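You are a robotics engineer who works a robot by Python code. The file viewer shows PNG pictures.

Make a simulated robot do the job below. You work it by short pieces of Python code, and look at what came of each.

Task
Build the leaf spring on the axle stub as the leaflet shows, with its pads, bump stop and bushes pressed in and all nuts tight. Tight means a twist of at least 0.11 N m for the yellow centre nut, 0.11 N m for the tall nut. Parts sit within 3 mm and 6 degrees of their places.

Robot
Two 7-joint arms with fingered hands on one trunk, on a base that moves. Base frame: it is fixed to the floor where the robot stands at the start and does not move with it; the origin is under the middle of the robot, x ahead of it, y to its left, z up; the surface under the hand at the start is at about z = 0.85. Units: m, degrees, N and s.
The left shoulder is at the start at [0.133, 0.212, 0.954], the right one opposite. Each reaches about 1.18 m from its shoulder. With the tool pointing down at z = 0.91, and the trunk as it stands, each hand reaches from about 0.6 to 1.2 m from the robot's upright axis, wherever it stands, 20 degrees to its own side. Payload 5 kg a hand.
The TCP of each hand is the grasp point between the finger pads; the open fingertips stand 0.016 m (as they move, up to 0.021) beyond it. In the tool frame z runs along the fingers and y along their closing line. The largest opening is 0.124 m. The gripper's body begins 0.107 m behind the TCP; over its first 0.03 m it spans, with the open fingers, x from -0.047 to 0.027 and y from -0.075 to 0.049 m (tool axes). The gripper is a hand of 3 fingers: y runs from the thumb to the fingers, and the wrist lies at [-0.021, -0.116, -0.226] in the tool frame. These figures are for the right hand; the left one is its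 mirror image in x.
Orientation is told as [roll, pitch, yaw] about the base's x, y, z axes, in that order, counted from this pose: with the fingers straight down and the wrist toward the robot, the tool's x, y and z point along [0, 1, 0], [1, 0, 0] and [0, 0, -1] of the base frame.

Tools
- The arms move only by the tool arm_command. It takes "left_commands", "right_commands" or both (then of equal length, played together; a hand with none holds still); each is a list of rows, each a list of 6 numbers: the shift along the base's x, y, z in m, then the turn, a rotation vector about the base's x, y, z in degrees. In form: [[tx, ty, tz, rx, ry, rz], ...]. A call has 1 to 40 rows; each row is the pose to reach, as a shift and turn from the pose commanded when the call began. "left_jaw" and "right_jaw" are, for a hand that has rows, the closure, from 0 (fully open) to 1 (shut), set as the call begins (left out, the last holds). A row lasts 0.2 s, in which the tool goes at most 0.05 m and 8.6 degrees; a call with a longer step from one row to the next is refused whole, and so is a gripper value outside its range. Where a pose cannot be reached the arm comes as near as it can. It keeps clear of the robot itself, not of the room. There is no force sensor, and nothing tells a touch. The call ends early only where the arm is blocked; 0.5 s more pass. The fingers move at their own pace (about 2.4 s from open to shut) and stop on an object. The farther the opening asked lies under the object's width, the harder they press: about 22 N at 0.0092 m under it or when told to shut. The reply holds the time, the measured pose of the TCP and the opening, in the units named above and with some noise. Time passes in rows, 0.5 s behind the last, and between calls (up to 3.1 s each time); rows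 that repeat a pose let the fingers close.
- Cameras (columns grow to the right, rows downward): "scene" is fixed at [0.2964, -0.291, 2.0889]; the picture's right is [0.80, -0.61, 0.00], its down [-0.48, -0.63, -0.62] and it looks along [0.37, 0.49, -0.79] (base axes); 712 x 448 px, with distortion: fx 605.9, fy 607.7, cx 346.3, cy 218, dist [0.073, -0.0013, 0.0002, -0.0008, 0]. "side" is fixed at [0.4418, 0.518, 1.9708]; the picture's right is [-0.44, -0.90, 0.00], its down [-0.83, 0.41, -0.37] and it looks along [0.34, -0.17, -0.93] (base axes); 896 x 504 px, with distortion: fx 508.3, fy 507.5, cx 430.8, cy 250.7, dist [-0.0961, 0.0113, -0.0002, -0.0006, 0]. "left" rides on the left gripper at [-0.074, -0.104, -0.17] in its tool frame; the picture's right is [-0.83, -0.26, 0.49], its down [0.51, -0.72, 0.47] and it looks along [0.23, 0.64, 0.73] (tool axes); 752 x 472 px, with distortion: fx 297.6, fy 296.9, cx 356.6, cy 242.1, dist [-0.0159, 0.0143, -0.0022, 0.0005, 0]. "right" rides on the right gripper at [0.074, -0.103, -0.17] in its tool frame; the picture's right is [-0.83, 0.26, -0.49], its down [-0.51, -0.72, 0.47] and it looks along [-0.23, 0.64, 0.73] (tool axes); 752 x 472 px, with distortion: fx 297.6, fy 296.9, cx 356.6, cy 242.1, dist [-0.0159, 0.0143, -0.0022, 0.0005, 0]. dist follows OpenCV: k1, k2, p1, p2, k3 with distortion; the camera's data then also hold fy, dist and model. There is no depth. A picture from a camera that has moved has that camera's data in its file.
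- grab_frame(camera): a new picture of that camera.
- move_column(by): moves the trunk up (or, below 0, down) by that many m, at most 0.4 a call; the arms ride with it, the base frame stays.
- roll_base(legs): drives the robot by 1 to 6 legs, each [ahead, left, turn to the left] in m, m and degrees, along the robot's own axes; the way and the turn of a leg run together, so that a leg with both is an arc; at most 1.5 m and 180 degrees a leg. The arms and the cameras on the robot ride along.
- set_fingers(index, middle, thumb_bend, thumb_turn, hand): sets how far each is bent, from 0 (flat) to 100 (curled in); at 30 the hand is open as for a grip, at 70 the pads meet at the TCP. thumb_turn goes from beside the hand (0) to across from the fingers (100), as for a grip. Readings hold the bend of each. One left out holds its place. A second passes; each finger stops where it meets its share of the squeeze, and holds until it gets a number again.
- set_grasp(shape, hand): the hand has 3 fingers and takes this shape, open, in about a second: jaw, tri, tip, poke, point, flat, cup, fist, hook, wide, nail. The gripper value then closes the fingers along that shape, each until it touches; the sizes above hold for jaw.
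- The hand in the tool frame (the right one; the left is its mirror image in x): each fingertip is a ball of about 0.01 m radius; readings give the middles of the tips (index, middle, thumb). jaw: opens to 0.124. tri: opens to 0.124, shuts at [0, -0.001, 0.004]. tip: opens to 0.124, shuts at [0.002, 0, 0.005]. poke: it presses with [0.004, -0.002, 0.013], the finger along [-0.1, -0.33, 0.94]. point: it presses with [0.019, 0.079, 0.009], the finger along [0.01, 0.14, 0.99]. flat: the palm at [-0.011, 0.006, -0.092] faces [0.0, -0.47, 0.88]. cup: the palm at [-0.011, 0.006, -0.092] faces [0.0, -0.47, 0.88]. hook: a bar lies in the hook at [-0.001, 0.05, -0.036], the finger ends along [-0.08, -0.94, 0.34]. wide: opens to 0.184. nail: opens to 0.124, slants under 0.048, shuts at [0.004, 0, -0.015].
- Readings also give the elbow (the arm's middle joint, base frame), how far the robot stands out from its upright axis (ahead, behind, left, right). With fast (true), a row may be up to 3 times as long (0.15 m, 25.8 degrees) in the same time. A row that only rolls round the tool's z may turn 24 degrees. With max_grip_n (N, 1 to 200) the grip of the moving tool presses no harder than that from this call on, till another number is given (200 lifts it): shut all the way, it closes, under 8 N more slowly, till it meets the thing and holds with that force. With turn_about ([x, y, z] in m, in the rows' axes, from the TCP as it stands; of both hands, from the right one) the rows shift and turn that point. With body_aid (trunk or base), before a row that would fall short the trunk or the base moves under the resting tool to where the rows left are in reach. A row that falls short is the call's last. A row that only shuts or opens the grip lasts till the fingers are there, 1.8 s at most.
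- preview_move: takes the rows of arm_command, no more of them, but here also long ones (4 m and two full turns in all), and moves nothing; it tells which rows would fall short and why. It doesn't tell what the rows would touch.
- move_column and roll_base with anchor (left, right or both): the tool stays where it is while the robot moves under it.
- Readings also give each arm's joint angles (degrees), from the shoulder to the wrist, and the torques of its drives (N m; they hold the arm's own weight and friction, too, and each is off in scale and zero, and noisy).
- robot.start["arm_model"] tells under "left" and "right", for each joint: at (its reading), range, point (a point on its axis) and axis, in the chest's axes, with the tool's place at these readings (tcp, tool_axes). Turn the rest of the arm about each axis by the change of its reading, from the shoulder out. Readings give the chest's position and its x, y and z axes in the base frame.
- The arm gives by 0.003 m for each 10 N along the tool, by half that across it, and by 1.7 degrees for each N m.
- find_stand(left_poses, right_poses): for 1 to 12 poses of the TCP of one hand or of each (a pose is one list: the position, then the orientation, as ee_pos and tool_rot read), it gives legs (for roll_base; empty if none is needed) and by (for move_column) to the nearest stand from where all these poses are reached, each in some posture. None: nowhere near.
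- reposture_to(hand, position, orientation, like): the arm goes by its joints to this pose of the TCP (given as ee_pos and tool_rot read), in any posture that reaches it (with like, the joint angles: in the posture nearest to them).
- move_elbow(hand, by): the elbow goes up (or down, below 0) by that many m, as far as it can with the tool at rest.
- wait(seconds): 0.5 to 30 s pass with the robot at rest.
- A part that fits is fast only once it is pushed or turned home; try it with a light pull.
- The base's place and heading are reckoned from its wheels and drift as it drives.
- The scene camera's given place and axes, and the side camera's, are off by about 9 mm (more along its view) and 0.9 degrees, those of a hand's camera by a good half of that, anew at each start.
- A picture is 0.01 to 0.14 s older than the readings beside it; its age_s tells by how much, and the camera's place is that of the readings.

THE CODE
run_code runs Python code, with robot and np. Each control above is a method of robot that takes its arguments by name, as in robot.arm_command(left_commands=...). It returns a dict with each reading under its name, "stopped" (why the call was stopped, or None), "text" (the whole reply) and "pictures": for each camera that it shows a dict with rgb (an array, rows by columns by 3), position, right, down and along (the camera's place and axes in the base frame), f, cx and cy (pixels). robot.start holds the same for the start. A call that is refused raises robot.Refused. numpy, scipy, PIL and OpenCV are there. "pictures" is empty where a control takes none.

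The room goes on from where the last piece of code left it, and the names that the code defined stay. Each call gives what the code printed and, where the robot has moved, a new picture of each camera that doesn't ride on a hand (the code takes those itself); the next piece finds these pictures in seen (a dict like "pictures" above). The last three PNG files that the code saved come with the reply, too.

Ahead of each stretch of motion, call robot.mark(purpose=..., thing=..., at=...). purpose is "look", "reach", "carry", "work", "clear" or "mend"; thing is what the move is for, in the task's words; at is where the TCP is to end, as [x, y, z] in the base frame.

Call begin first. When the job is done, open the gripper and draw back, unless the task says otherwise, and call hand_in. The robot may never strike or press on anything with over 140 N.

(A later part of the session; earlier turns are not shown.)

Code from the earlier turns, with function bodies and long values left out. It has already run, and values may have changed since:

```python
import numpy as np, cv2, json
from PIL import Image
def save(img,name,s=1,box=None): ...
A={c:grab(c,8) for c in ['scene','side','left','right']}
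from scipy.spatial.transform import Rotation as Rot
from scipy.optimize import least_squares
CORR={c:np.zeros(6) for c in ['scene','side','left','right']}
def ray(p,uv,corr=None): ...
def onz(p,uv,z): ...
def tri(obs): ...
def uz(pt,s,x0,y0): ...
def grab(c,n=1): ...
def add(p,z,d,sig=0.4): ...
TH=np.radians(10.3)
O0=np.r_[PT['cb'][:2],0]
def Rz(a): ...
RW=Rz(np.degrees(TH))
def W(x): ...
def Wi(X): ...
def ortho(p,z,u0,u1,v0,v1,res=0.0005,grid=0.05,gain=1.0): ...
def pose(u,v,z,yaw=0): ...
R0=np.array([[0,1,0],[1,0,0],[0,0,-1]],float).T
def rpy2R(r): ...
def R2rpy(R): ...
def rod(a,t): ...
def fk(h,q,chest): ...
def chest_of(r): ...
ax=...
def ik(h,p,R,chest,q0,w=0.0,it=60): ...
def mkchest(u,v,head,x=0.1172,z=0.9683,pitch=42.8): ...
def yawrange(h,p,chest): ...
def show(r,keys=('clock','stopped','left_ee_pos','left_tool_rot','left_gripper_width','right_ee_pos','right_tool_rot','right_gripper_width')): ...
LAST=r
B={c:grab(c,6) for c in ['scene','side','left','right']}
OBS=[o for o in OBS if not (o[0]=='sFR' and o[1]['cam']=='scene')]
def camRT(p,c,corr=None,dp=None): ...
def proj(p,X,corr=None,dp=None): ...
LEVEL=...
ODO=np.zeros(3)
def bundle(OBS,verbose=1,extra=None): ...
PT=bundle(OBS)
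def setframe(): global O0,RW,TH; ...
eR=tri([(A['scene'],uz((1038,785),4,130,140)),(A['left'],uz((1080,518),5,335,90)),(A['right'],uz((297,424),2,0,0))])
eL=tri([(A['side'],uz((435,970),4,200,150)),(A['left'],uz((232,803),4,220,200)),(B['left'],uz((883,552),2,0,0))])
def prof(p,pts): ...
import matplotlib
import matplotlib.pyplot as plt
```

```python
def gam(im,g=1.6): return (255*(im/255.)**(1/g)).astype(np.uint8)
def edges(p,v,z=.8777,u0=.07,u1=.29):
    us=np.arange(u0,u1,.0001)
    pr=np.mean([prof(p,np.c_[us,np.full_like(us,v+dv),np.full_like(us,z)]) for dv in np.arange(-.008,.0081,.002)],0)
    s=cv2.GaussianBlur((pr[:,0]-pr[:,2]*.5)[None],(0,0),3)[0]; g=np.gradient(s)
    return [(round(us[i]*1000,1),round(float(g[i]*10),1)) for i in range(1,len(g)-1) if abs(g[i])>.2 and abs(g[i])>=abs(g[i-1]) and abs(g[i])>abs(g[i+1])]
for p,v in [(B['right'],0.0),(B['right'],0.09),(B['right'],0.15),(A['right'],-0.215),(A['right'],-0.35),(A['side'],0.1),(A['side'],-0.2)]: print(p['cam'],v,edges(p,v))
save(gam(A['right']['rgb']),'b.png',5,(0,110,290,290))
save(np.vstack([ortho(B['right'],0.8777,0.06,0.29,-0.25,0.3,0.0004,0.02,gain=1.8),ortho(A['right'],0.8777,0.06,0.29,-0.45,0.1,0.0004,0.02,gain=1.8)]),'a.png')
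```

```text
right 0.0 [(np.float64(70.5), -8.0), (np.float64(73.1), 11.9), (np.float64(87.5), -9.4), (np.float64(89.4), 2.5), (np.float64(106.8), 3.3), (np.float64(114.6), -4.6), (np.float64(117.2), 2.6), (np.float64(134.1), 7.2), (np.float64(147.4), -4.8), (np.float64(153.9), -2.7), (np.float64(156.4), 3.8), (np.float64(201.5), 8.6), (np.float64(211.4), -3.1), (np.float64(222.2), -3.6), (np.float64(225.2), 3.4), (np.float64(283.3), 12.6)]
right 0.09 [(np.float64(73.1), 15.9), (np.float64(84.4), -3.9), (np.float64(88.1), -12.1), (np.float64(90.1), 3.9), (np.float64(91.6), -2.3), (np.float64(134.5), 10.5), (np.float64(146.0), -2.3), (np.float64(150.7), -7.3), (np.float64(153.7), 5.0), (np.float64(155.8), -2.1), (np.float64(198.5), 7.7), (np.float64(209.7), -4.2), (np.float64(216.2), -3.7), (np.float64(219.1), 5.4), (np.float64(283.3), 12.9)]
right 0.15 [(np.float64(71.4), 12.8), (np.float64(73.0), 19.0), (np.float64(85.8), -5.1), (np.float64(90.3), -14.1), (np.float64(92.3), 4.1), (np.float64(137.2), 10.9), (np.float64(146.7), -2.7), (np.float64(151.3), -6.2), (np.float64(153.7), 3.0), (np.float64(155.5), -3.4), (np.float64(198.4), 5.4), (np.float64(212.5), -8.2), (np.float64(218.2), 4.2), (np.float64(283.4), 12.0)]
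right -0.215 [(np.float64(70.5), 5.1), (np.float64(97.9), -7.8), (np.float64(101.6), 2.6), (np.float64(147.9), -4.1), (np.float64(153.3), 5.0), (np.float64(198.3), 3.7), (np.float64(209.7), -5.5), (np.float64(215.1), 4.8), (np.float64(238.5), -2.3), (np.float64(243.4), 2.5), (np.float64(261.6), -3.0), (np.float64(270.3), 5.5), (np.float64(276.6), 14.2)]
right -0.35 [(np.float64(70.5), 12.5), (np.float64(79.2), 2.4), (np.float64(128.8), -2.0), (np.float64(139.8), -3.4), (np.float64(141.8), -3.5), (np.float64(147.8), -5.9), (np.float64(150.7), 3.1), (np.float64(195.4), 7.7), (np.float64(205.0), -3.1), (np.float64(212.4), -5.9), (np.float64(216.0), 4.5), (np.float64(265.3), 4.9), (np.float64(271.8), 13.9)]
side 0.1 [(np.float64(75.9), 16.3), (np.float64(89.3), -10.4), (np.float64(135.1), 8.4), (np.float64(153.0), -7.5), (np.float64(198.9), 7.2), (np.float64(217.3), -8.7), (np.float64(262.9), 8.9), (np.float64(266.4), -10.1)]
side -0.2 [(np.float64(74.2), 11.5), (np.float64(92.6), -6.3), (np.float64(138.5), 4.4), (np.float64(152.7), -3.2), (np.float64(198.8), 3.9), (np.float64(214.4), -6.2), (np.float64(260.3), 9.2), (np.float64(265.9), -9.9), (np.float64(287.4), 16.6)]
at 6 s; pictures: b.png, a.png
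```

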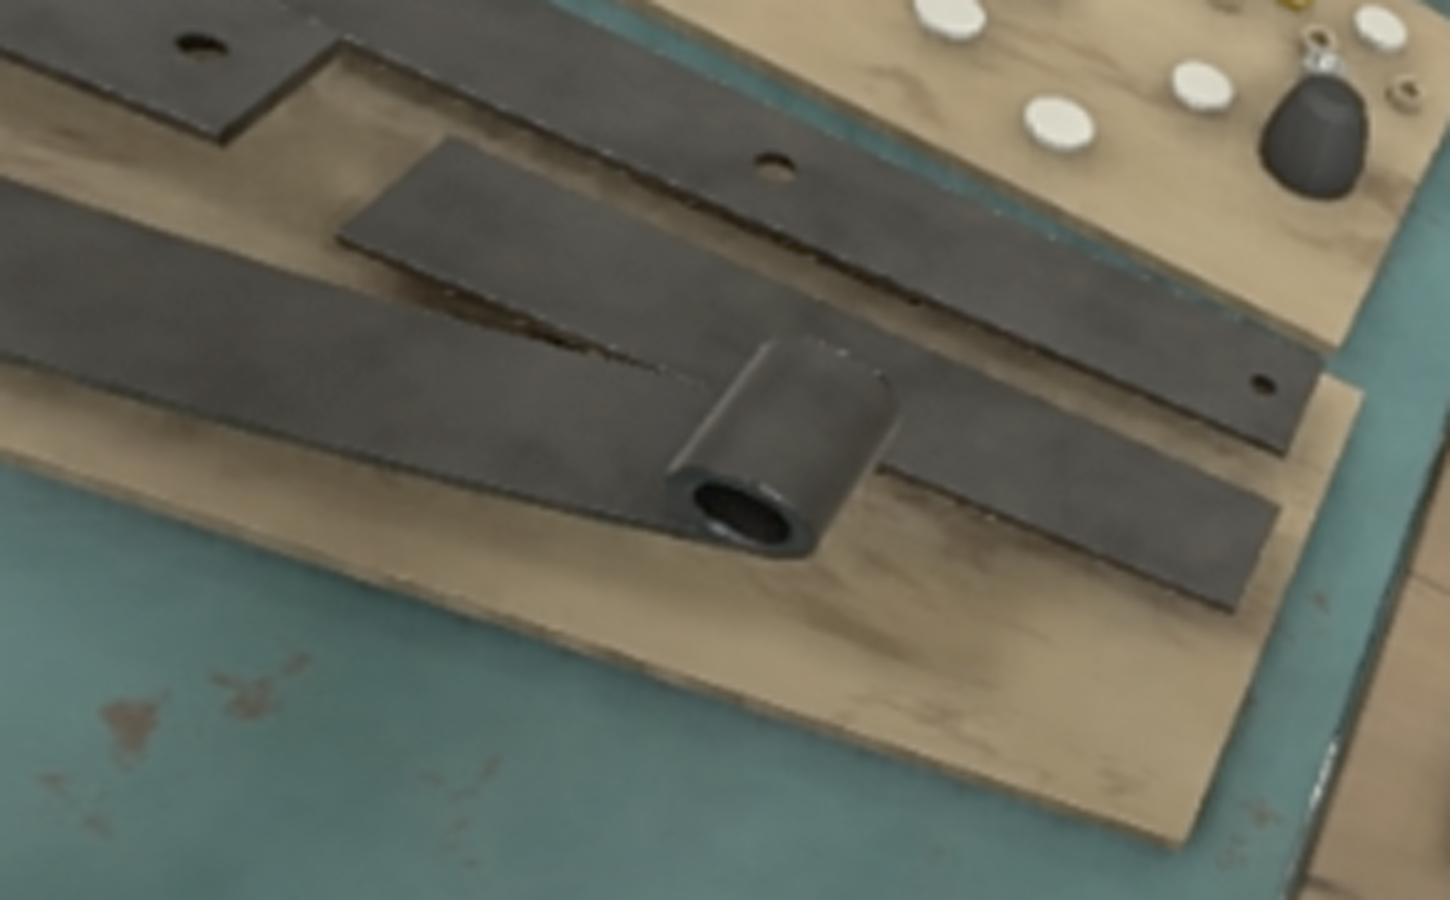

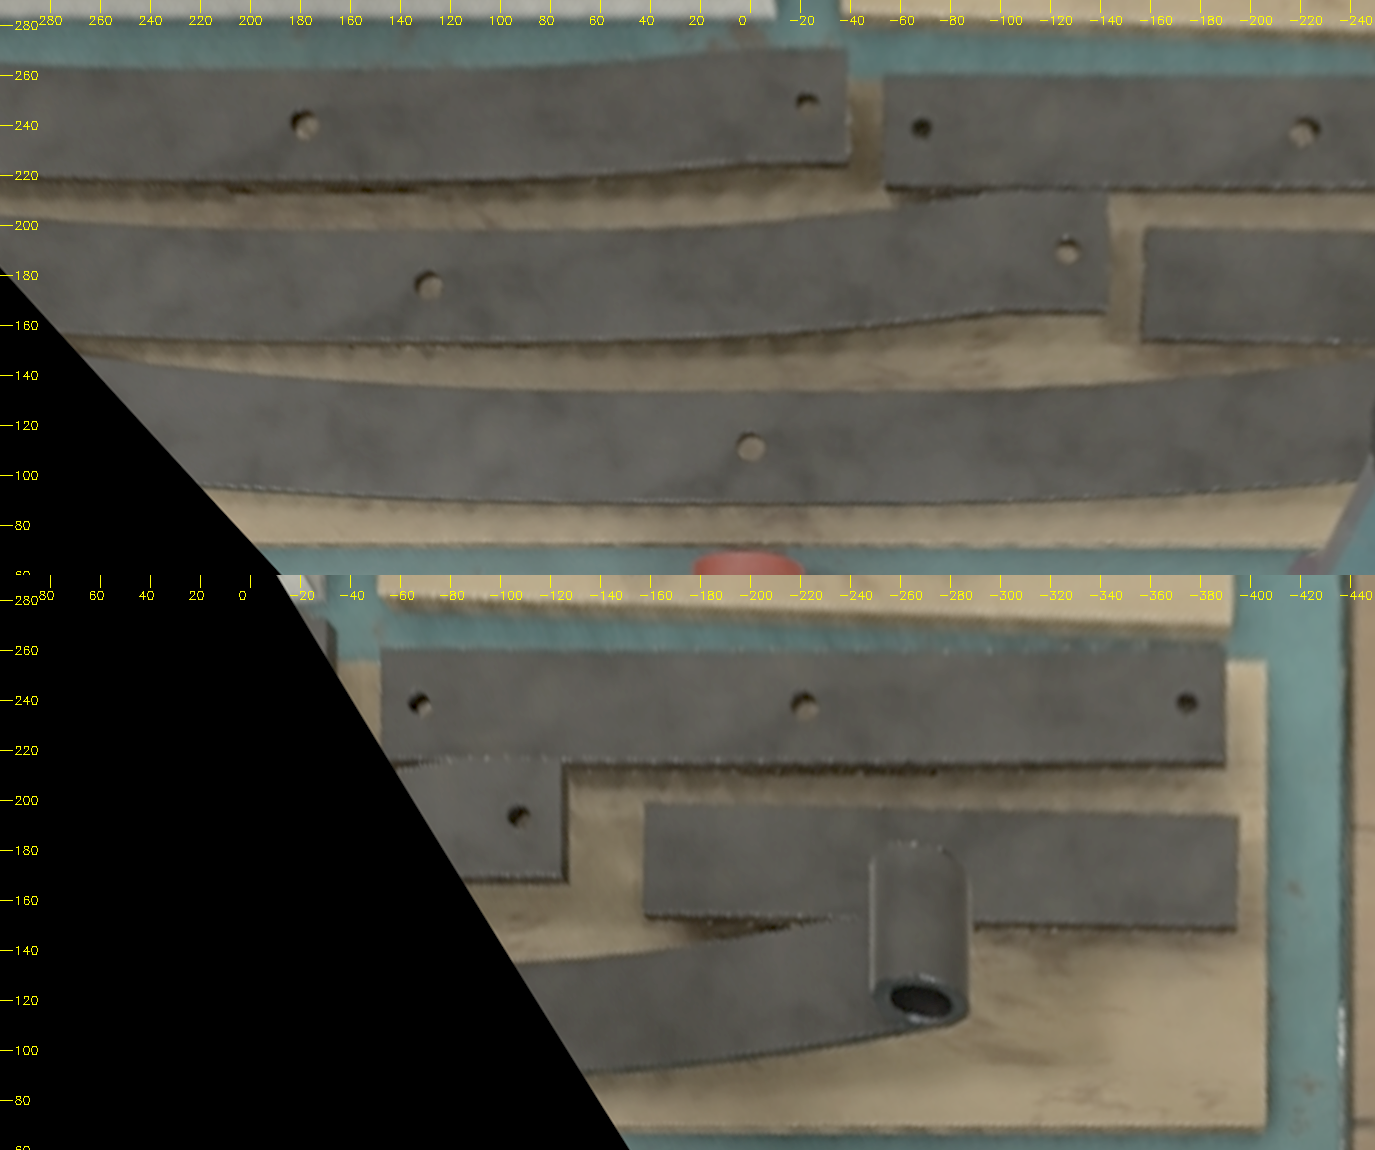

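```python
from scipy.spatial.transform import Slerp
from scipy.ndimage import gaussian_filter1d
CMD={h:(np.array(LAST[h+'_ee_pos']),rpy2R(LAST[h+'_tool_rot'])) for h in ['left','right']}
LOG=[]
def WR(yaw=0,pitch=0,roll=0):
    # tool orientation in kit axes: yaw about z first (of the hand), then pitch about v, roll about u
    return RW@Rot.from_euler('x',roll,degrees=True).as_matrix()@Rot.from_euler('y',pitch,degrees=True).as_matrix()@Rz(yaw)@R0
def path(h,wps,v=0.04,w=7.0,blend=0.02,n=None,start=None,ease=2.0):
    p0,Ra=start or CMD[h]
    ps=[p0];Rs=[Ra]
    for x in wps:
        ps.append(W(x[0])); Rs.append(Rs[-1] if len(x)<2 or x[1] is None else x[1])
    ps=np.array(ps);rr=Rot.from_matrix(Rs)
    d=np.maximum(np.linalg.norm(np.diff(ps,axis=0),axis=1),np.degrees((rr[1:]*rr[:-1].inv()).magnitude())/w*v)+1e-7
    s=np.r_[0,np.cumsum(d)];S=np.linspace(0,s[-1],600);ds=S[1]
    P=np.stack([np.interp(S,s,ps[:,i]) for i in range(3)],1);Q=Slerp(s,rr)(S).as_quat()
    for i in range(1,len(Q)):
        if Q[i]@Q[i-1]<0: Q[i]*=-1
    if len(wps)>1 and blend>0:
        def sm(X):
            E=np.vstack([2*X[0]-X[:0:-1],X,2*X[-1]-X[-2::-1]]); return gaussian_filter1d(E,min(blend/2/ds,140),axis=0,mode='nearest')[len(X)-1:2*len(X)-1]
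        P=sm(P);Q=sm(Q)
    n=n or int(np.ceil(s[-1]/v+ease))
    k=np.arange(1,n+1)-.5; sp=np.minimum(1,np.minimum(k,n-k)/max(ease,.5)); f=np.cumsum(sp)/sp.sum()*599
    out=[(np.array([np.interp(x,np.arange(600),P[:,i]) for i in range(3)]),Rot.from_quat([np.interp(x,np.arange(600),Q[:,i]) for i in range(4)]).as_matrix()) for x in f]
    out[-1]=(ps[-1],Rs[-1])
    return out
def rows_of(h,poses):
    p0,Ra=CMD[h]
    return [[*map(float,p-p0),*map(float,np.degrees(Rot.from_matrix(R@Ra.T).as_rotvec()))] for p,R in poses]
def state(r,hs=('left','right')):
    for h in hs:
        p=np.array(r[h+'_ee_pos']);R=rpy2R(r[h+'_tool_rot'])
        print(h,'t',r['clock'],'at',np.round(Wi(p)*1000,1),'err',np.round((p-CMD[h][0])@RW*1000,1),np.round(np.degrees(Rot.from_matrix(R@CMD[h][1].T).as_rotvec())@RW,2),'w',r[h+'_gripper_width'],'bend',r[h+'_bend'],'elb',np.round(Wi(r[h+'_elbow']),2))
    if r['stopped']: print('STOPPED',r['stopped'])
    for k in r:
        if k not in robot.start and k not in('pictures',): print('  ',k,r[k])
def go(left=None,right=None,lj=None,rj=None,quiet=False,**kw):
    global LAST
    n=max(len(left or []),len(right or []))
    seq={h:(list(x)+[x[-1]]*(n-len(x))) for h,x in [('left',left),('right',right)] if x}
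    for i in range(0,n,40):
        a={h+'_commands':rows_of(h,seq[h][i:i+40]) for h in seq}
        if i==0:
            if lj is not None:a['left_jaw']=float(lj)
            if rj is not None:a['right_jaw']=float(rj)
        r=robot.arm_command(**a,**kw); LAST=r
        for h in seq: CMD[h]=seq[h][i:i+40][-1]
        LOG.append(({h:CMD[h] for h in CMD},{k:v for k,v in r.items() if k!='pictures'}))
        if r['stopped']: break
    if not quiet or r['stopped']: state(r,seq.keys())
    return r
def pre(left=None,right=None):
    a={h+'_commands':rows_of(h,x[:40]) for h,x in [('left',left),('right',right)] if x}
    if left and right:
        n=max(len(v) for v in a.values()); a={k:v+[v[-1]]*(n-len(v)) for k,v in a.items()}
    t=robot.preview_move(**a)['text']; print([l for l in t.split('\n') if 'fingertips' not in l]); return 'short' not in t
def hold(h,n=1): return [CMD[h]]*n
def mark(purpose,thing,at): robot.mark(purpose=purpose,thing=thing,at=[round(float(x),4) for x in W(at)])
pp=path('right',[([.1746,-.331,.965],WR(-1.0))])
if pre(right=pp):
    mark('reach','shortest leaf',[.1746,-.331,.88])
    r=go(right=pp,rj=0.6); print(r['text'])
    C1=grab('right',4); save(gam(C1['rgb'],1.3),'a.png',2)
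```

```text
['every row is in reach']
right t 8.2 at [ 175.1 -331.8  962.6] err [ 0.5 -0.8 -2.4] [ 0.09 -0.3  -0.16] w 0.0494 bend [54.0, 54.0, 54.0, 100.0] elb [-0.24 -0.67  1.09]
   right joints allow a turn about the tool's z of [140.0, -200.0]
clock: 8.2
left_ee_pos: [0.5105, 0.7236, 1.2044]
left_tool_rot: [0.1, 0.0, 10.4]
left_gripper_width: 0.1237
left_shape: jaw
left_bend: [30.0, 30.0, 30.0, 97.0]
left_fingertips: [[-0.0089, 0.0708, 0.0036], [0.0157, 0.0717, 0.0054], [0.0, -0.0721, 0.0026]]
left_joint angles: [143.5, 77.2, -64.8, 118.3, 89.8, -98.1, 40.3]
left_joint torques: [22.16, -10.45, 11.77, -7.26, -0.89, 0.9, -0.06]
left_elbow: [0.1031, 0.928, 1.1656]
right_ee_pos: [0.8388, 0.1058, 0.9626]
right_tool_rot: [0.1, -0.3, 9.2]
right_gripper_width: 0.0494
right_shape: jaw
right_bend: [54.0, 54.0, 54.0, 100.0]
right_fingertips: [[0.008, 0.0347, 0.0049], [-0.0159, 0.0353, 0.0039], [-0.0003, -0.036, 0.0033]]
right_joint angles: [118.8, 58.3, -71.9, 109.2, 62.2, -79.3, 51.2]
right_joint torques: [31.55, 4.89, 21.44, -3.86, -0.94, 0.65, -0.31]
right_elbow: [0.4893, -0.2968, 1.0886]
right joints allow a turn about the tool's z of: [140.0, -200.0]
trunk travel left (down, up): [-0.297, 0.266]
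robot x, y, heading: [0.0033, 0.2276, 10.6]
stands out: [0.873, 0.294, 0.757, 0.69]
chest position: [0.0864, 0.2432, 1.1194]
chest axes: [[0.8044, 0.149, -0.5751], [-0.1822, 0.9833, -0.0001], [0.5654, 0.1049, 0.8181]]
at 8 s; pictures: scene, side, a.png
```

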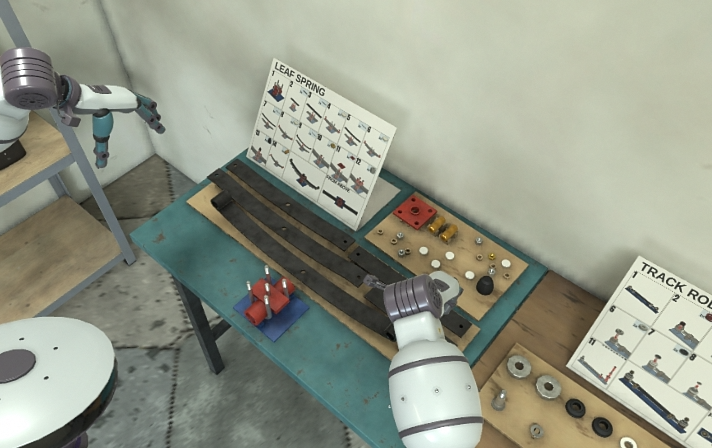

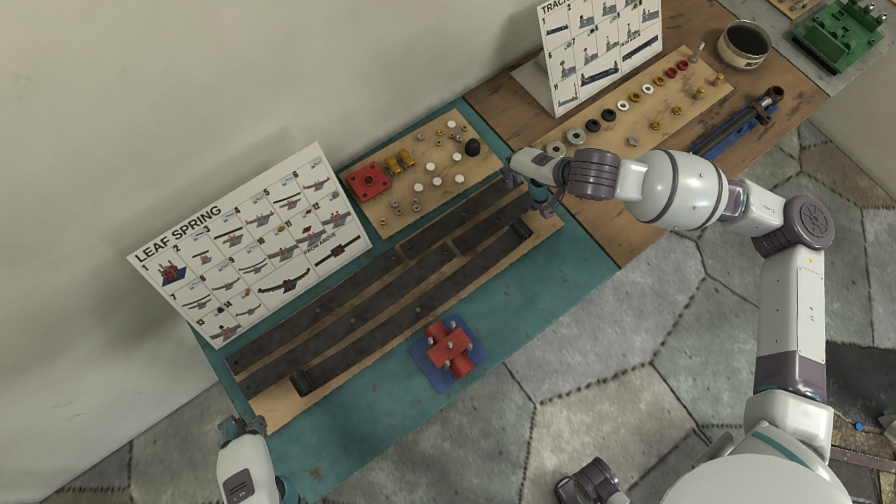

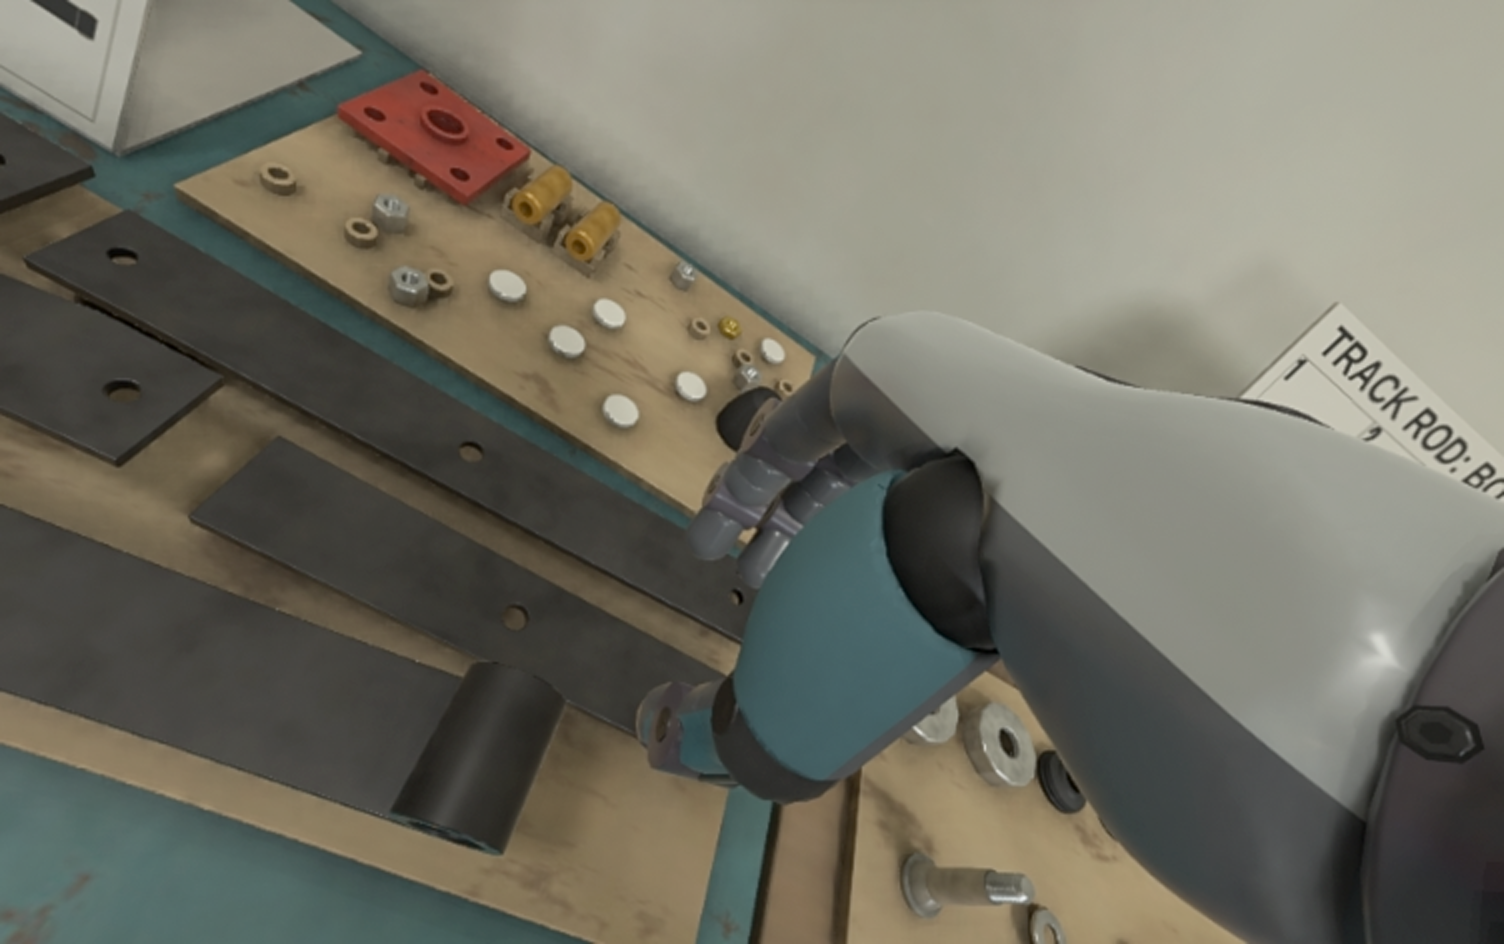

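```python
def snap(c,n=4):
    p=grab(c,n); p['rd']={k:v for k,v in LAST.items() if k!='pictures'}; p['cmd']=dict(CMD); return p
C1['rd']={k:v for k,v in LAST.items() if k!='pictures'}; C1['cmd']=dict(CMD)
NOM={'right':(np.array([0.074,-0.103,-0.17]),np.array([[-0.83,0.26,-0.49],[-0.51,-0.72,0.47],[-0.23,0.64,0.73]]).T),'left':(np.array([-0.074,-0.104,-0.17]),np.array([[-0.83,-0.26,0.49],[0.51,-0.72,0.47],[0.23,0.64,0.73]]).T)}
for p,rd in [(A['right'],robot.start),(B['right'],None),(C1,LAST),(A['left'],robot.start)]:
    if rd is None: continue
    h=p['cam'];R=rpy2R(rd[h+'_tool_rot']); camRT(p,h)
    print(h,R.T@(p['position']-np.array(rd[h+'_ee_pos'])),(R.T@p['R_']).T.ravel())
def view(p,box,s,curves=(),g=1.3,name=None,pts=()):
    x0,y0,x1,y1=box; x0=max(0,x0);y0=max(0,y0)
    im=np.ascontiguousarray(cv2.resize(gam(p['rgb'],g)[y0:y1,x0:x1],None,fx=s,fy=s,interpolation=cv2.INTER_CUBIC))
    cols=[(255,255,0),(0,255,255),(255,0,255),(0,255,0),(255,128,0),(255,0,0)]
    for i,c in enumerate(curves):
        uv=(proj(p,c)-[x0,y0]+.5)*s-.5
        for q in uv:
            if np.all(np.abs(q)<1e4): cv2.circle(im,(int(round(q[0]*16)),int(round(q[1]*16))),16,cols[i%6],-1,cv2.LINE_AA,4)
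    for X in pts:
        q=(proj(p,X)-[x0,y0]+.5)*s-.5; cv2.drawMarker(im,(int(round(q[0])),int(round(q[1]))),(255,0,0),cv2.MARKER_CROSS,9,1)
    if name: Image.fromarray(im).save(name)
    return im
def circ(c,r,n=(0,0,1),k=24):
    n=np.array(n,float);n/=np.linalg.norm(n);a=np.cross(n,[1,0,0] if abs(n[0])<.9 else [0,1,0]);a/=np.linalg.norm(a);b=np.cross(n,a);t=np.linspace(0,2*np.pi,k,endpoint=False)
    return np.array(c)+r*(np.outer(np.cos(t),a)+np.outer(np.sin(t),b))
def tips(rd,h): return np.array(rd[h+'_ee_pos'])+np.array(rd[h+'_fingertips'])@rpy2R(rd[h+'_tool_rot']).T
def balls(p,rd,h,r=.0095): return [circ(t,r,t-camRT(p,p['cam'])[1]) for t in tips(rd,h)]
view(C1,(290,190,440,410),5,balls(C1,LAST,'right'),name='a.png')
view(C1,(0,20,410,330),3.6,name='b.png',pts=[PT[n] for n in PT if n[0] in 'prLt'])
S1=grab('side',6); view(S1,(490,130,600,230),10,balls(S1,LAST,'right'),name='c.png')
```

```text
right [ 0.0727 -0.1042 -0.1713] [-0.8319  0.2594 -0.4905 -0.5042 -0.7227  0.4729 -0.2318  0.6407  0.732 ]
right [ 0.073  -0.1044 -0.1709] [-0.8303  0.2621 -0.4918 -0.5065 -0.7229  0.4699 -0.2323  0.6393  0.733 ]
left [-0.0737 -0.1023 -0.1696] [-0.8292 -0.264   0.4927  0.5089 -0.7212  0.47    0.2313  0.6405  0.7323]
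at 8 s; pictures: a.png, b.png, c.png
```

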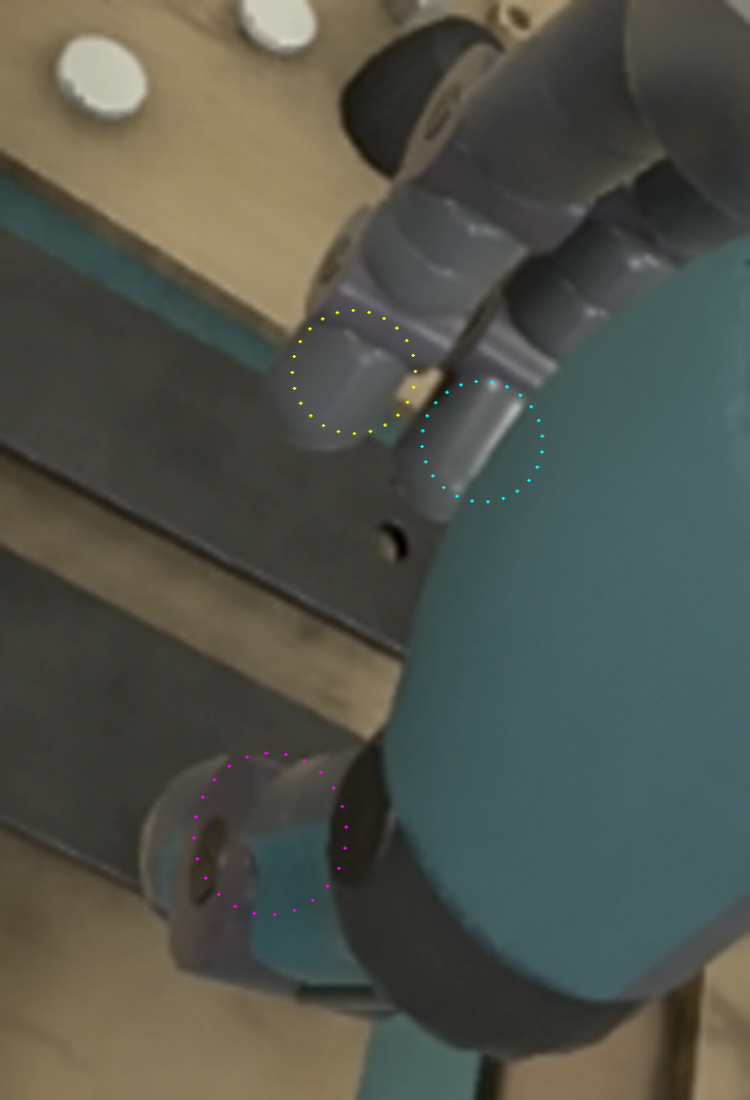

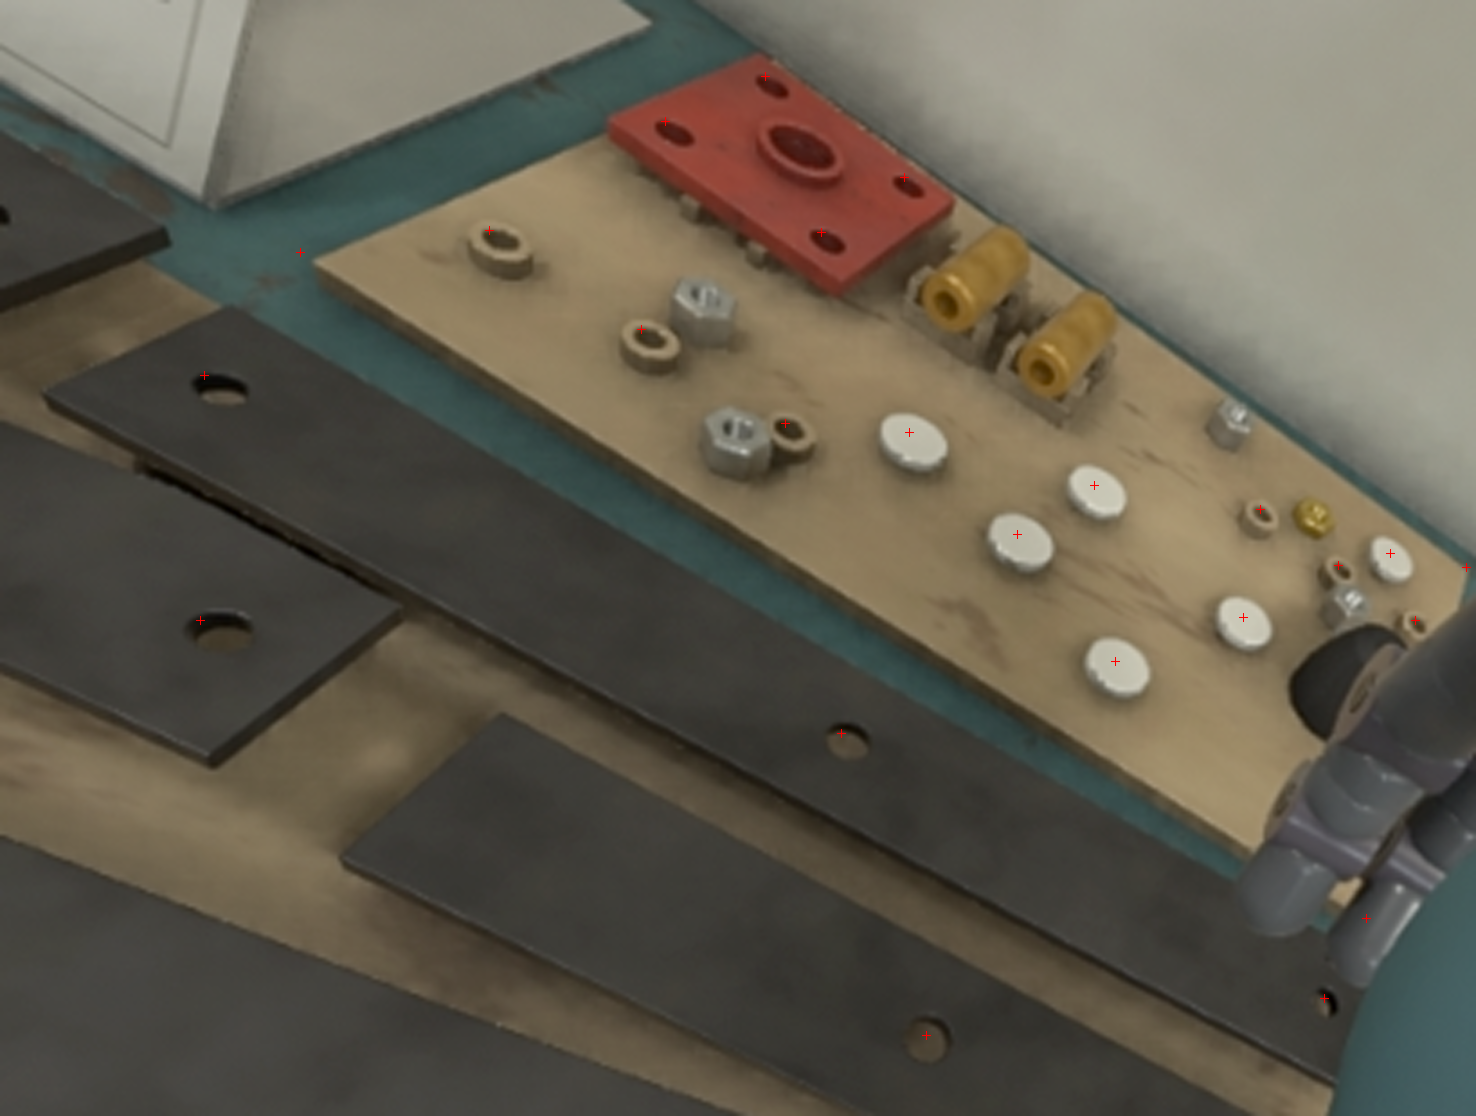

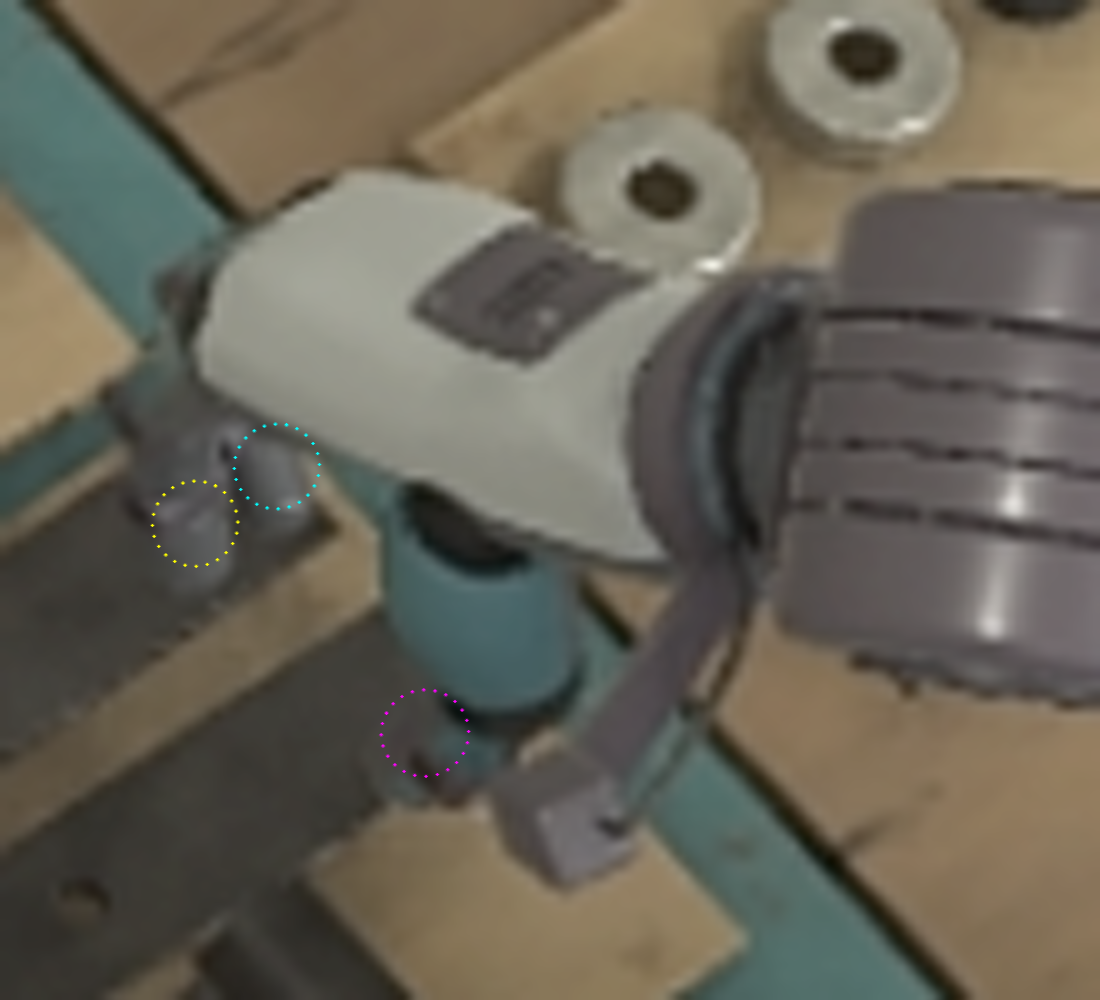

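```python
def orth(R): u,s,vt=np.linalg.svd(R); return u@vt
Rm=orth(np.mean([np.array([-0.8319,0.2594,-0.4905,-0.5042,-0.7227,0.4729,-0.2318,0.6407,0.732]),np.array([-0.8303,0.2621,-0.4918,-0.5065,-0.7229,0.4699,-0.2323,0.6393,0.733]),np.array([-0.8292,0.264,-0.4927,-0.5089,-0.7212,0.47,-0.2313,0.6405,0.7323])],0).reshape(3,3).T)
Mx=np.diag([-1,1,1.])
MOUNT={'right':(np.array([0.074,-0.103,-0.17]),Rm),'left':(np.array([-0.074,-0.104,-0.17]),Mx@Rm@Mx)}
def toolpose(p,dp=True):
    t,Rc=MOUNT[p['cam']]; camRT(p,p['cam']); R=p['R_']@Rc.T; pos=p['position']-R@t
    if dp and 'dp' in p:
        Q=Rot.from_rotvec(p['dp'][3:]).as_matrix(); pos=p['position']+p['dp'][:3]-Q@R@t; R=Q@R
    return pos,R
def projtool(p,Xt,corr=None):
    pos,R=toolpose(p,False); return proj(p,pos+np.array(Xt)@R.T,corr,np.zeros(6))
add(C1,(3.6,0,20),dict(pad1=(914,440),pad2=(1098,490),pad3=(1021,541),pad4=(1118,666),pad5=(1244,622),pad6=(1391,558),ph1=(772,86),ph2=(908,186),ph3=(828,240),ph4=(674,132),r1=(501,241),r2=(650,340),r4=(1260,515),r5=(1338,570),tA=(313,262),L2l=(220,388),L4r=(220,632),L2c=(849,740),L1c=(928,1038),lfBR=(216,208)),0.3)
add(C1,(5,290,190),dict(L2r=(390,543)),0.4)
FT=np.array(C1['rd']['right_fingertips'])
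TIPOBS=[(C1,FT[0],uz((330,388),5,290,190),1.0),(C1,FT[1],uz((457,459),5,290,190),1.0),(C1,FT[2],uz((228,842),5,290,190),2.0)]
SIDEOBS=[(S1,C1,FT[0],uz((197,550),10,490,130),.7),(S1,C1,FT[1],uz((275,497),10,490,130),.7)]
def extra(P,x):
    cs=['scene','side','left','right']; r=[]
    for p,Xt,uv,s in TIPOBS: r.append((projtool(p,Xt,x[6*cs.index(p['cam']):][:6])-uv)/s)
    for q,p,Xt,uv,s in SIDEOBS:
        pos,R=toolpose(p,False); r.append((proj(q,pos+R@Xt,x[6*cs.index(q['cam']):][:6])-uv)/s)
    return np.concatenate(r)
PT=bundle(OBS,extra=extra)
print(extra(PT,np.concatenate([CORR[c] for c in ['scene','side','left','right']])))
def listpt(): print('; '.join('%s %.1f %.1f %.1f'%(n,*(Wi(PT[n])*1000)) for n in PT))
listpt()
```

```text
scene [ -3.0623  -8.8275 -35.0853] [0.4988 0.8298 1.2975] sd [4.4345 4.0025 3.8123] [0.1576 0.1817 0.1374]
side [-1.1385  1.6971  6.5424] [-0.3687 -0.2675 -0.299 ] sd [3.5136 3.2977 3.274 ] [0.168  0.1747 0.1796]
left [ 0.1309 -2.3528 -6.0696] [ 0.1333  0.1863 -0.1968] sd [1.8839 1.4429 2.4644] [0.1496 0.1176 0.1409]
right [ 3.221  -2.8229  3.4308] [-0.0066  0.6265 -0.6657] sd [0.7118 0.7677 2.4072] [0.1197 0.1397 0.1579]
odo [-0.0017 -0.0008 -0.0006] cost 67.19371256594465 585
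side [-0.  0. -0.] [ 0.  0. -0.]
scene [-0. -0.  0.] [ 0. -0. -0.]
right [ 0.3238  0.2482 -0.2027] [ 0.0282  0.0316 -0.0278]
left [-0.3445 -0.2569  0.189 ] [-0.0656 -0.0146 -0.0107]
right [-0.435  -0.1623 -0.3604] [-0.0516 -0.0533  0.0224]
left [ 0.2632  0.236  -0.0618] [0.0376 0.0173 0.0098]
right [ 0.2786 -0.1056  0.4973] [-0.0018  0.0054  0.0069]
bad [('lfBR', 'scene', 0.8)]
[-0.3887 -0.2009  0.1019 -0.47    0.9862  1.2427 -0.2486 -0.0072  0.2238 -0.5734]
L1c 179.1 -282.2 876.0; L2c 242.7 -226.9 876.0; L2l 242.9 -72.4 876.9; L2r 242.4 -381.8 876.9; L3c 245.9 177.7 874.7; L3l 245.3 383.0 886.6; L3r 245.5 -26.8 887.5; L4c 180.4 127.6 874.6; L4l 180.5 383.7 898.1; L4r 180.4 -127.4 899.6; L5c 115.1 -3.0 875.3; bA 81.8 407.5 854.8; bB 82.6 -413.7 854.8; blFL 62.0 66.5 850.7; blFR 61.8 -72.6 850.6; blNL -57.8 66.0 850.7; blNR -58.0 -73.1 850.6; cb 2.2 -2.9 951.0; lfBL 309.7 413.2 848.8; lfBR 311.4 -10.6 848.6; lfTL 459.0 411.8 1113.0; lfTR 459.4 -8.3 1113.0; pad1 368.3 -185.4 864.1; pad2 398.9 -244.5 864.1; pad3 354.6 -232.6 864.0; pad4 328.2 -281.5 864.1; pad5 382.0 -315.2 864.0; pad6 470.5 -364.4 864.1; ph1 480.9 -67.4 872.2; ph2 478.8 -124.3 872.3; ph3 422.0 -122.4 872.3; ph4 423.8 -65.4 872.2; r1 344.5 -63.2 863.3; r2 343.0 -109.4 863.3; r3 341.6 -156.5 863.4; r4 444.1 -303.9 863.4; r5 443.0 -343.7 863.3; r6 441.4 -384.6 863.3; sFL 23.7 41.8 907.0; sFR 23.7 -48.3 907.1; sNL -19.5 41.7 907.0; tA 307.2 -39.0 854.9; tB 294.7 -400.2 854.7; tC 510.6 -407.2 854.7; uFL 30.5 25.5 964.4; uFR 30.7 -31.6 964.5; uNL -26.5 25.4 964.6; uNR -26.4 -31.4 964.5
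at 8 s; pictures: none, as the robot has not moved
```

```python
def perr(p):
    h=p['cam'];pos,R=toolpose(p,False);c=p['cmd'][h]
    print(h,'pic-tcp',np.round(Wi(pos)*1000,1),'pic-cmd',np.round((pos-c[0])@RW*1000,1),np.round(np.degrees(Rot.from_matrix(R@c[1].T).as_rotvec())@RW,2))
perr(C1); perr(snap('left',1))
r=go(right=path('right',[([.1775,-.336,.903],WR(-1.0))],v=.025),rj=1-.046/.1236)
C2=snap('right'); perr(C2); print(r['right_fingertips'])
view(C2,(0,20,450,420),3.2,balls(C2,LAST,'right'),name='a.png',pts=[PT[n] for n in PT if n[0] in 'prLt'],g=1.5);
```

```text
right pic-tcp [ 173.4 -332.9  963.4] pic-cmd [-1.2 -1.9 -1.6] [ 0.07 -0.24 -0.17]
left pic-tcp [ -35.8  333.7 1204.9] pic-cmd [ 0.4 -0.7  0.8] [0.04 0.04 0.  ]
right t 9.7 at [ 176.1 -339.4  902.5] err [-1.4 -3.4 -0.5] [ 0.09 -0.4  -0.26] w 0.0467 bend [55.0, 55.0, 55.0, 100.0] elb [-0.25 -0.67  1.07]
   right joints allow a turn about the tool's z of [130.0, -210.0]
right pic-tcp [ 174.7 -339.6  902.7] pic-cmd [-2.8 -3.6 -0.3] [ 0.04 -0.44 -0.08]
[[0.0082, 0.0332, 0.005], [-0.0158, 0.0335, 0.0036], [-0.0007, -0.033, 0.0041]]
at 10 s; pictures: scene, side, a.png
```

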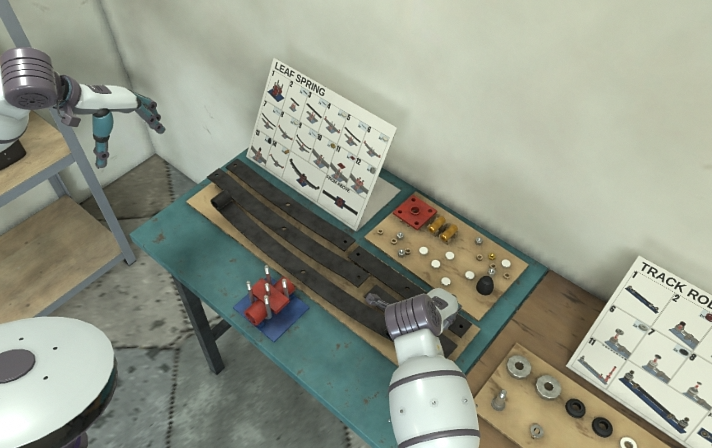

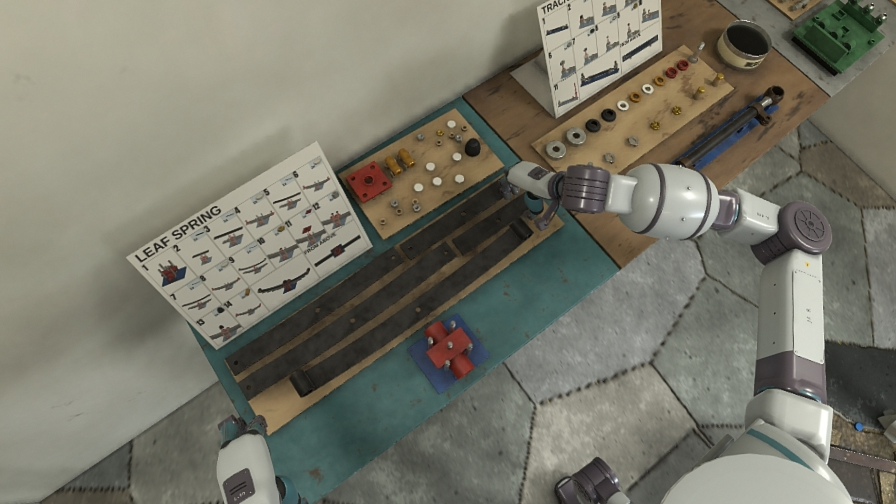

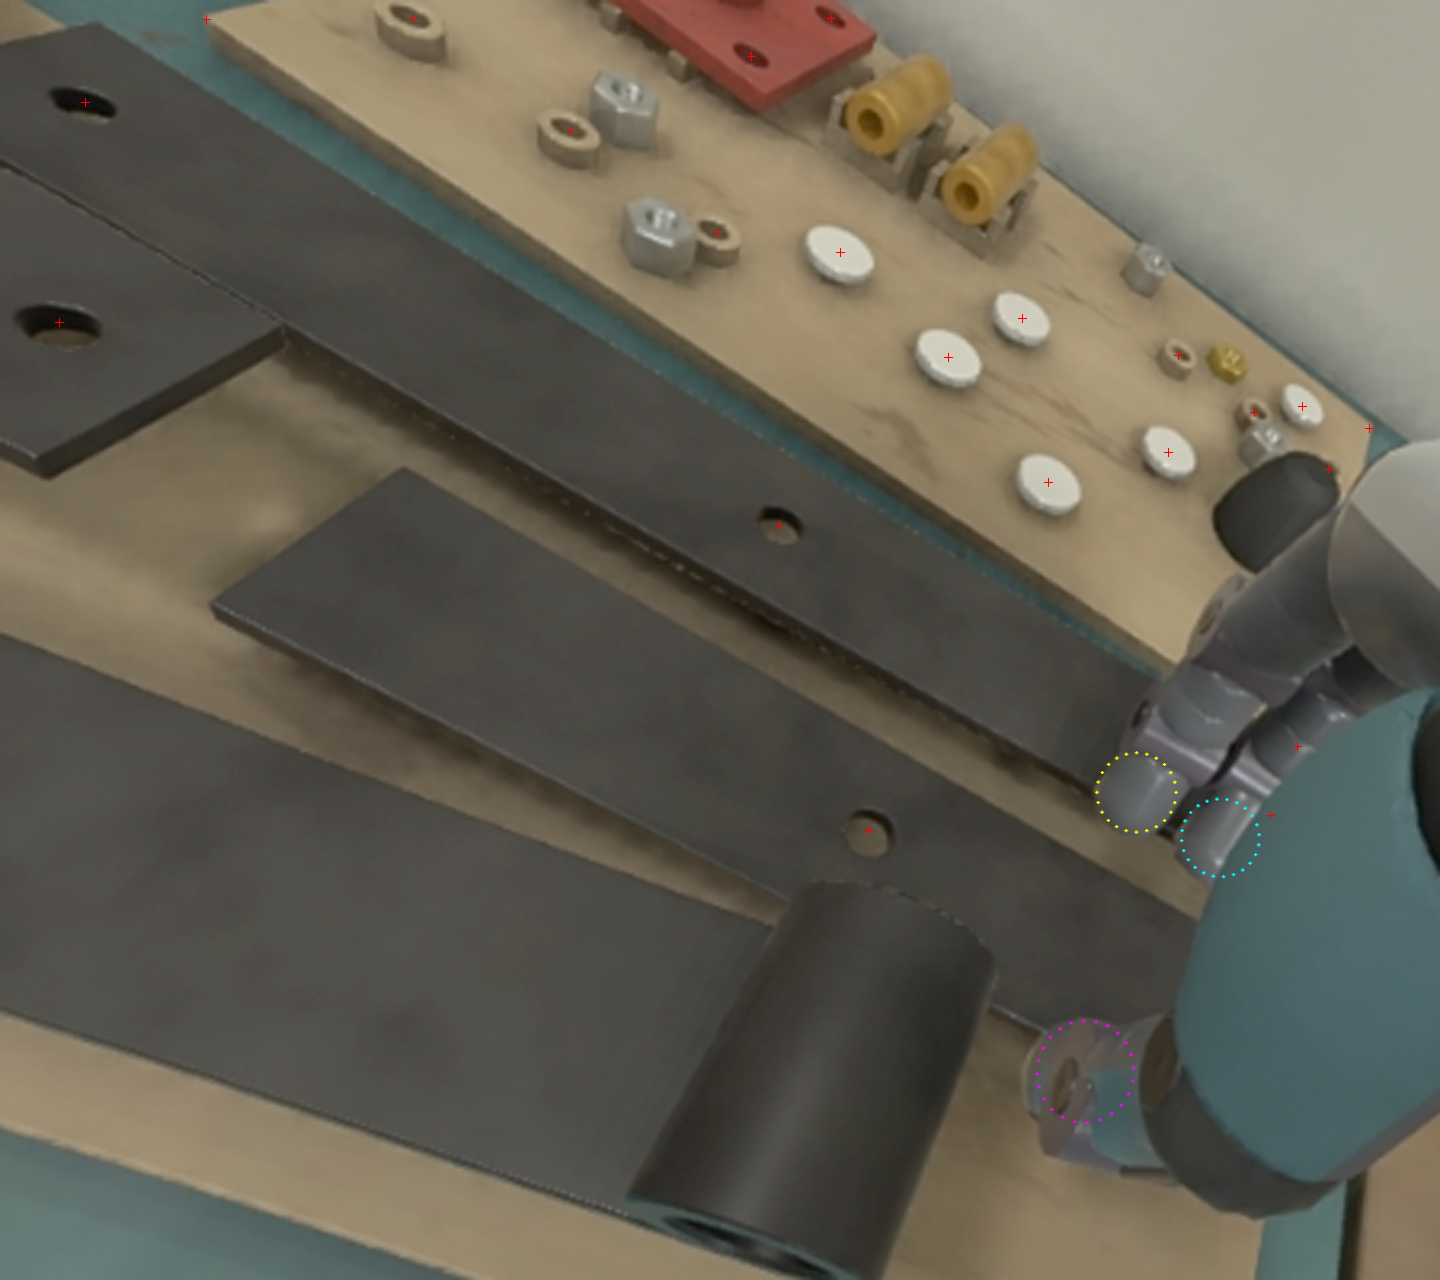

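```python
add(C2,(3.2,0,20),dict(pad1=(840,253),pad2=(1022,318),pad3=(948,357),pad4=(1049,483),pad5=(1169,451),pad6=(1303,405),ph3=(751,56),ph2=(831,17),r1=(410,18),r2=(569,130),L2l=(84,103),L4r=(59,325),L2c=(780,525),L1c=(870,833)),0.3)
FT=np.array(C2['rd']['right_fingertips'])
TIPOBS+=[(C2,FT[0],uz((1135,793),3.2,0,20),1.0),(C2,FT[1],uz((1216,840),3.2,0,20),1.0)]
PT=bundle(OBS,extra=extra); listpt()
save(ortho(C2,PT['L1c'][2],0.13,0.28,-0.36,-0.14,0.0002,0.01,gain=1.8),'a.png')
```

```text
scene [ -2.454   -8.824  -35.0099] [0.4831 0.8155 1.3157] sd [4.3333 3.9596 3.3377] [0.155  0.1771 0.132 ]
side [-1.6995  1.2467  6.8283] [-0.389  -0.2202 -0.2947] sd [3.427  3.2348 3.0417] [0.1627 0.1688 0.1752]
left [ 0.1307 -2.514  -5.8699] [ 0.1336  0.2241 -0.1765] sd [1.7996 1.3515 2.3593] [0.1458 0.1119 0.1372]
right [ 3.4512 -2.7532  3.6311] [-0.0526  0.614  -0.6532] sd [0.6215 0.6629 2.3065] [0.1111 0.1334 0.1531]
odo [-0.0017 -0.0012 -0.0002] cost 70.79814722364816 623
side [-0. -0. -0.] [-0.  0. -0.]
scene [-0. -0.  0.] [ 0. -0. -0.]
right [ 0.3262  0.2189 -0.1598] [ 0.0296  0.0201 -0.0202]
left [-0.3469 -0.2317  0.2258] [-0.0617 -0.0161 -0.0163]
right [-0.4567 -0.2039 -0.3335] [-0.0569 -0.0644  0.0327]
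left [ 0.2748  0.2111 -0.0956] [0.0333 0.0195 0.0136]
right [ 0.1433 -0.333   0.5498] [-0.0004 -0.0013  0.0355]
right [ 0.1771  0.3942 -0.1129] [ 0.0053  0.0275 -0.0437]
bad [('lfBR', 'scene', 0.8)]
L1c 179.0 -282.8 875.5; L2c 242.5 -227.4 875.8; L2l 242.8 -72.8 876.8; L2r 242.2 -382.2 876.8; L3c 245.8 177.3 874.5; L3l 245.2 382.5 886.5; L3r 245.4 -27.2 887.3; L4c 180.3 127.2 874.4; L4l 180.5 383.3 897.9; L4r 180.2 -127.8 899.4; L5c 115.0 -3.4 875.2; bA 81.8 407.1 854.6; bB 82.4 -414.2 854.7; blFL 62.0 66.2 850.5; blFR 61.7 -72.9 850.5; blNL -57.9 65.7 850.5; blNR -58.1 -73.4 850.5; cb 2.1 -3.3 950.8; lfBL 309.6 412.6 848.7; lfBR 311.2 -11.0 848.5; lfTL 459.0 411.3 1112.7; lfTR 459.4 -8.7 1112.7; pad1 368.0 -185.8 864.0; pad2 398.6 -245.0 863.9; pad3 354.2 -232.9 863.9; pad4 328.0 -282.0 864.0; pad5 381.8 -315.6 863.9; pad6 470.2 -364.8 864.0; ph1 480.6 -67.9 872.0; ph2 478.6 -124.7 872.2; ph3 421.7 -122.8 872.1; ph4 423.6 -65.9 872.0; r1 344.1 -63.5 863.3; r2 342.7 -109.8 863.2; r3 341.3 -157.0 863.3; r4 443.7 -304.3 863.3; r5 442.6 -344.1 863.2; r6 441.0 -385.0 863.3; sFL 23.6 41.4 906.8; sFR 23.6 -48.6 906.9; sNL -19.6 41.4 906.9; tA 307.0 -39.4 854.7; tB 294.4 -400.6 854.6; tC 510.2 -407.6 854.6; uFL 30.5 25.2 964.2; uFR 30.6 -31.9 964.3; uNL -26.5 25.1 964.5; uNR -26.4 -31.7 964.4
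at 10 s; pictures: a.png
```

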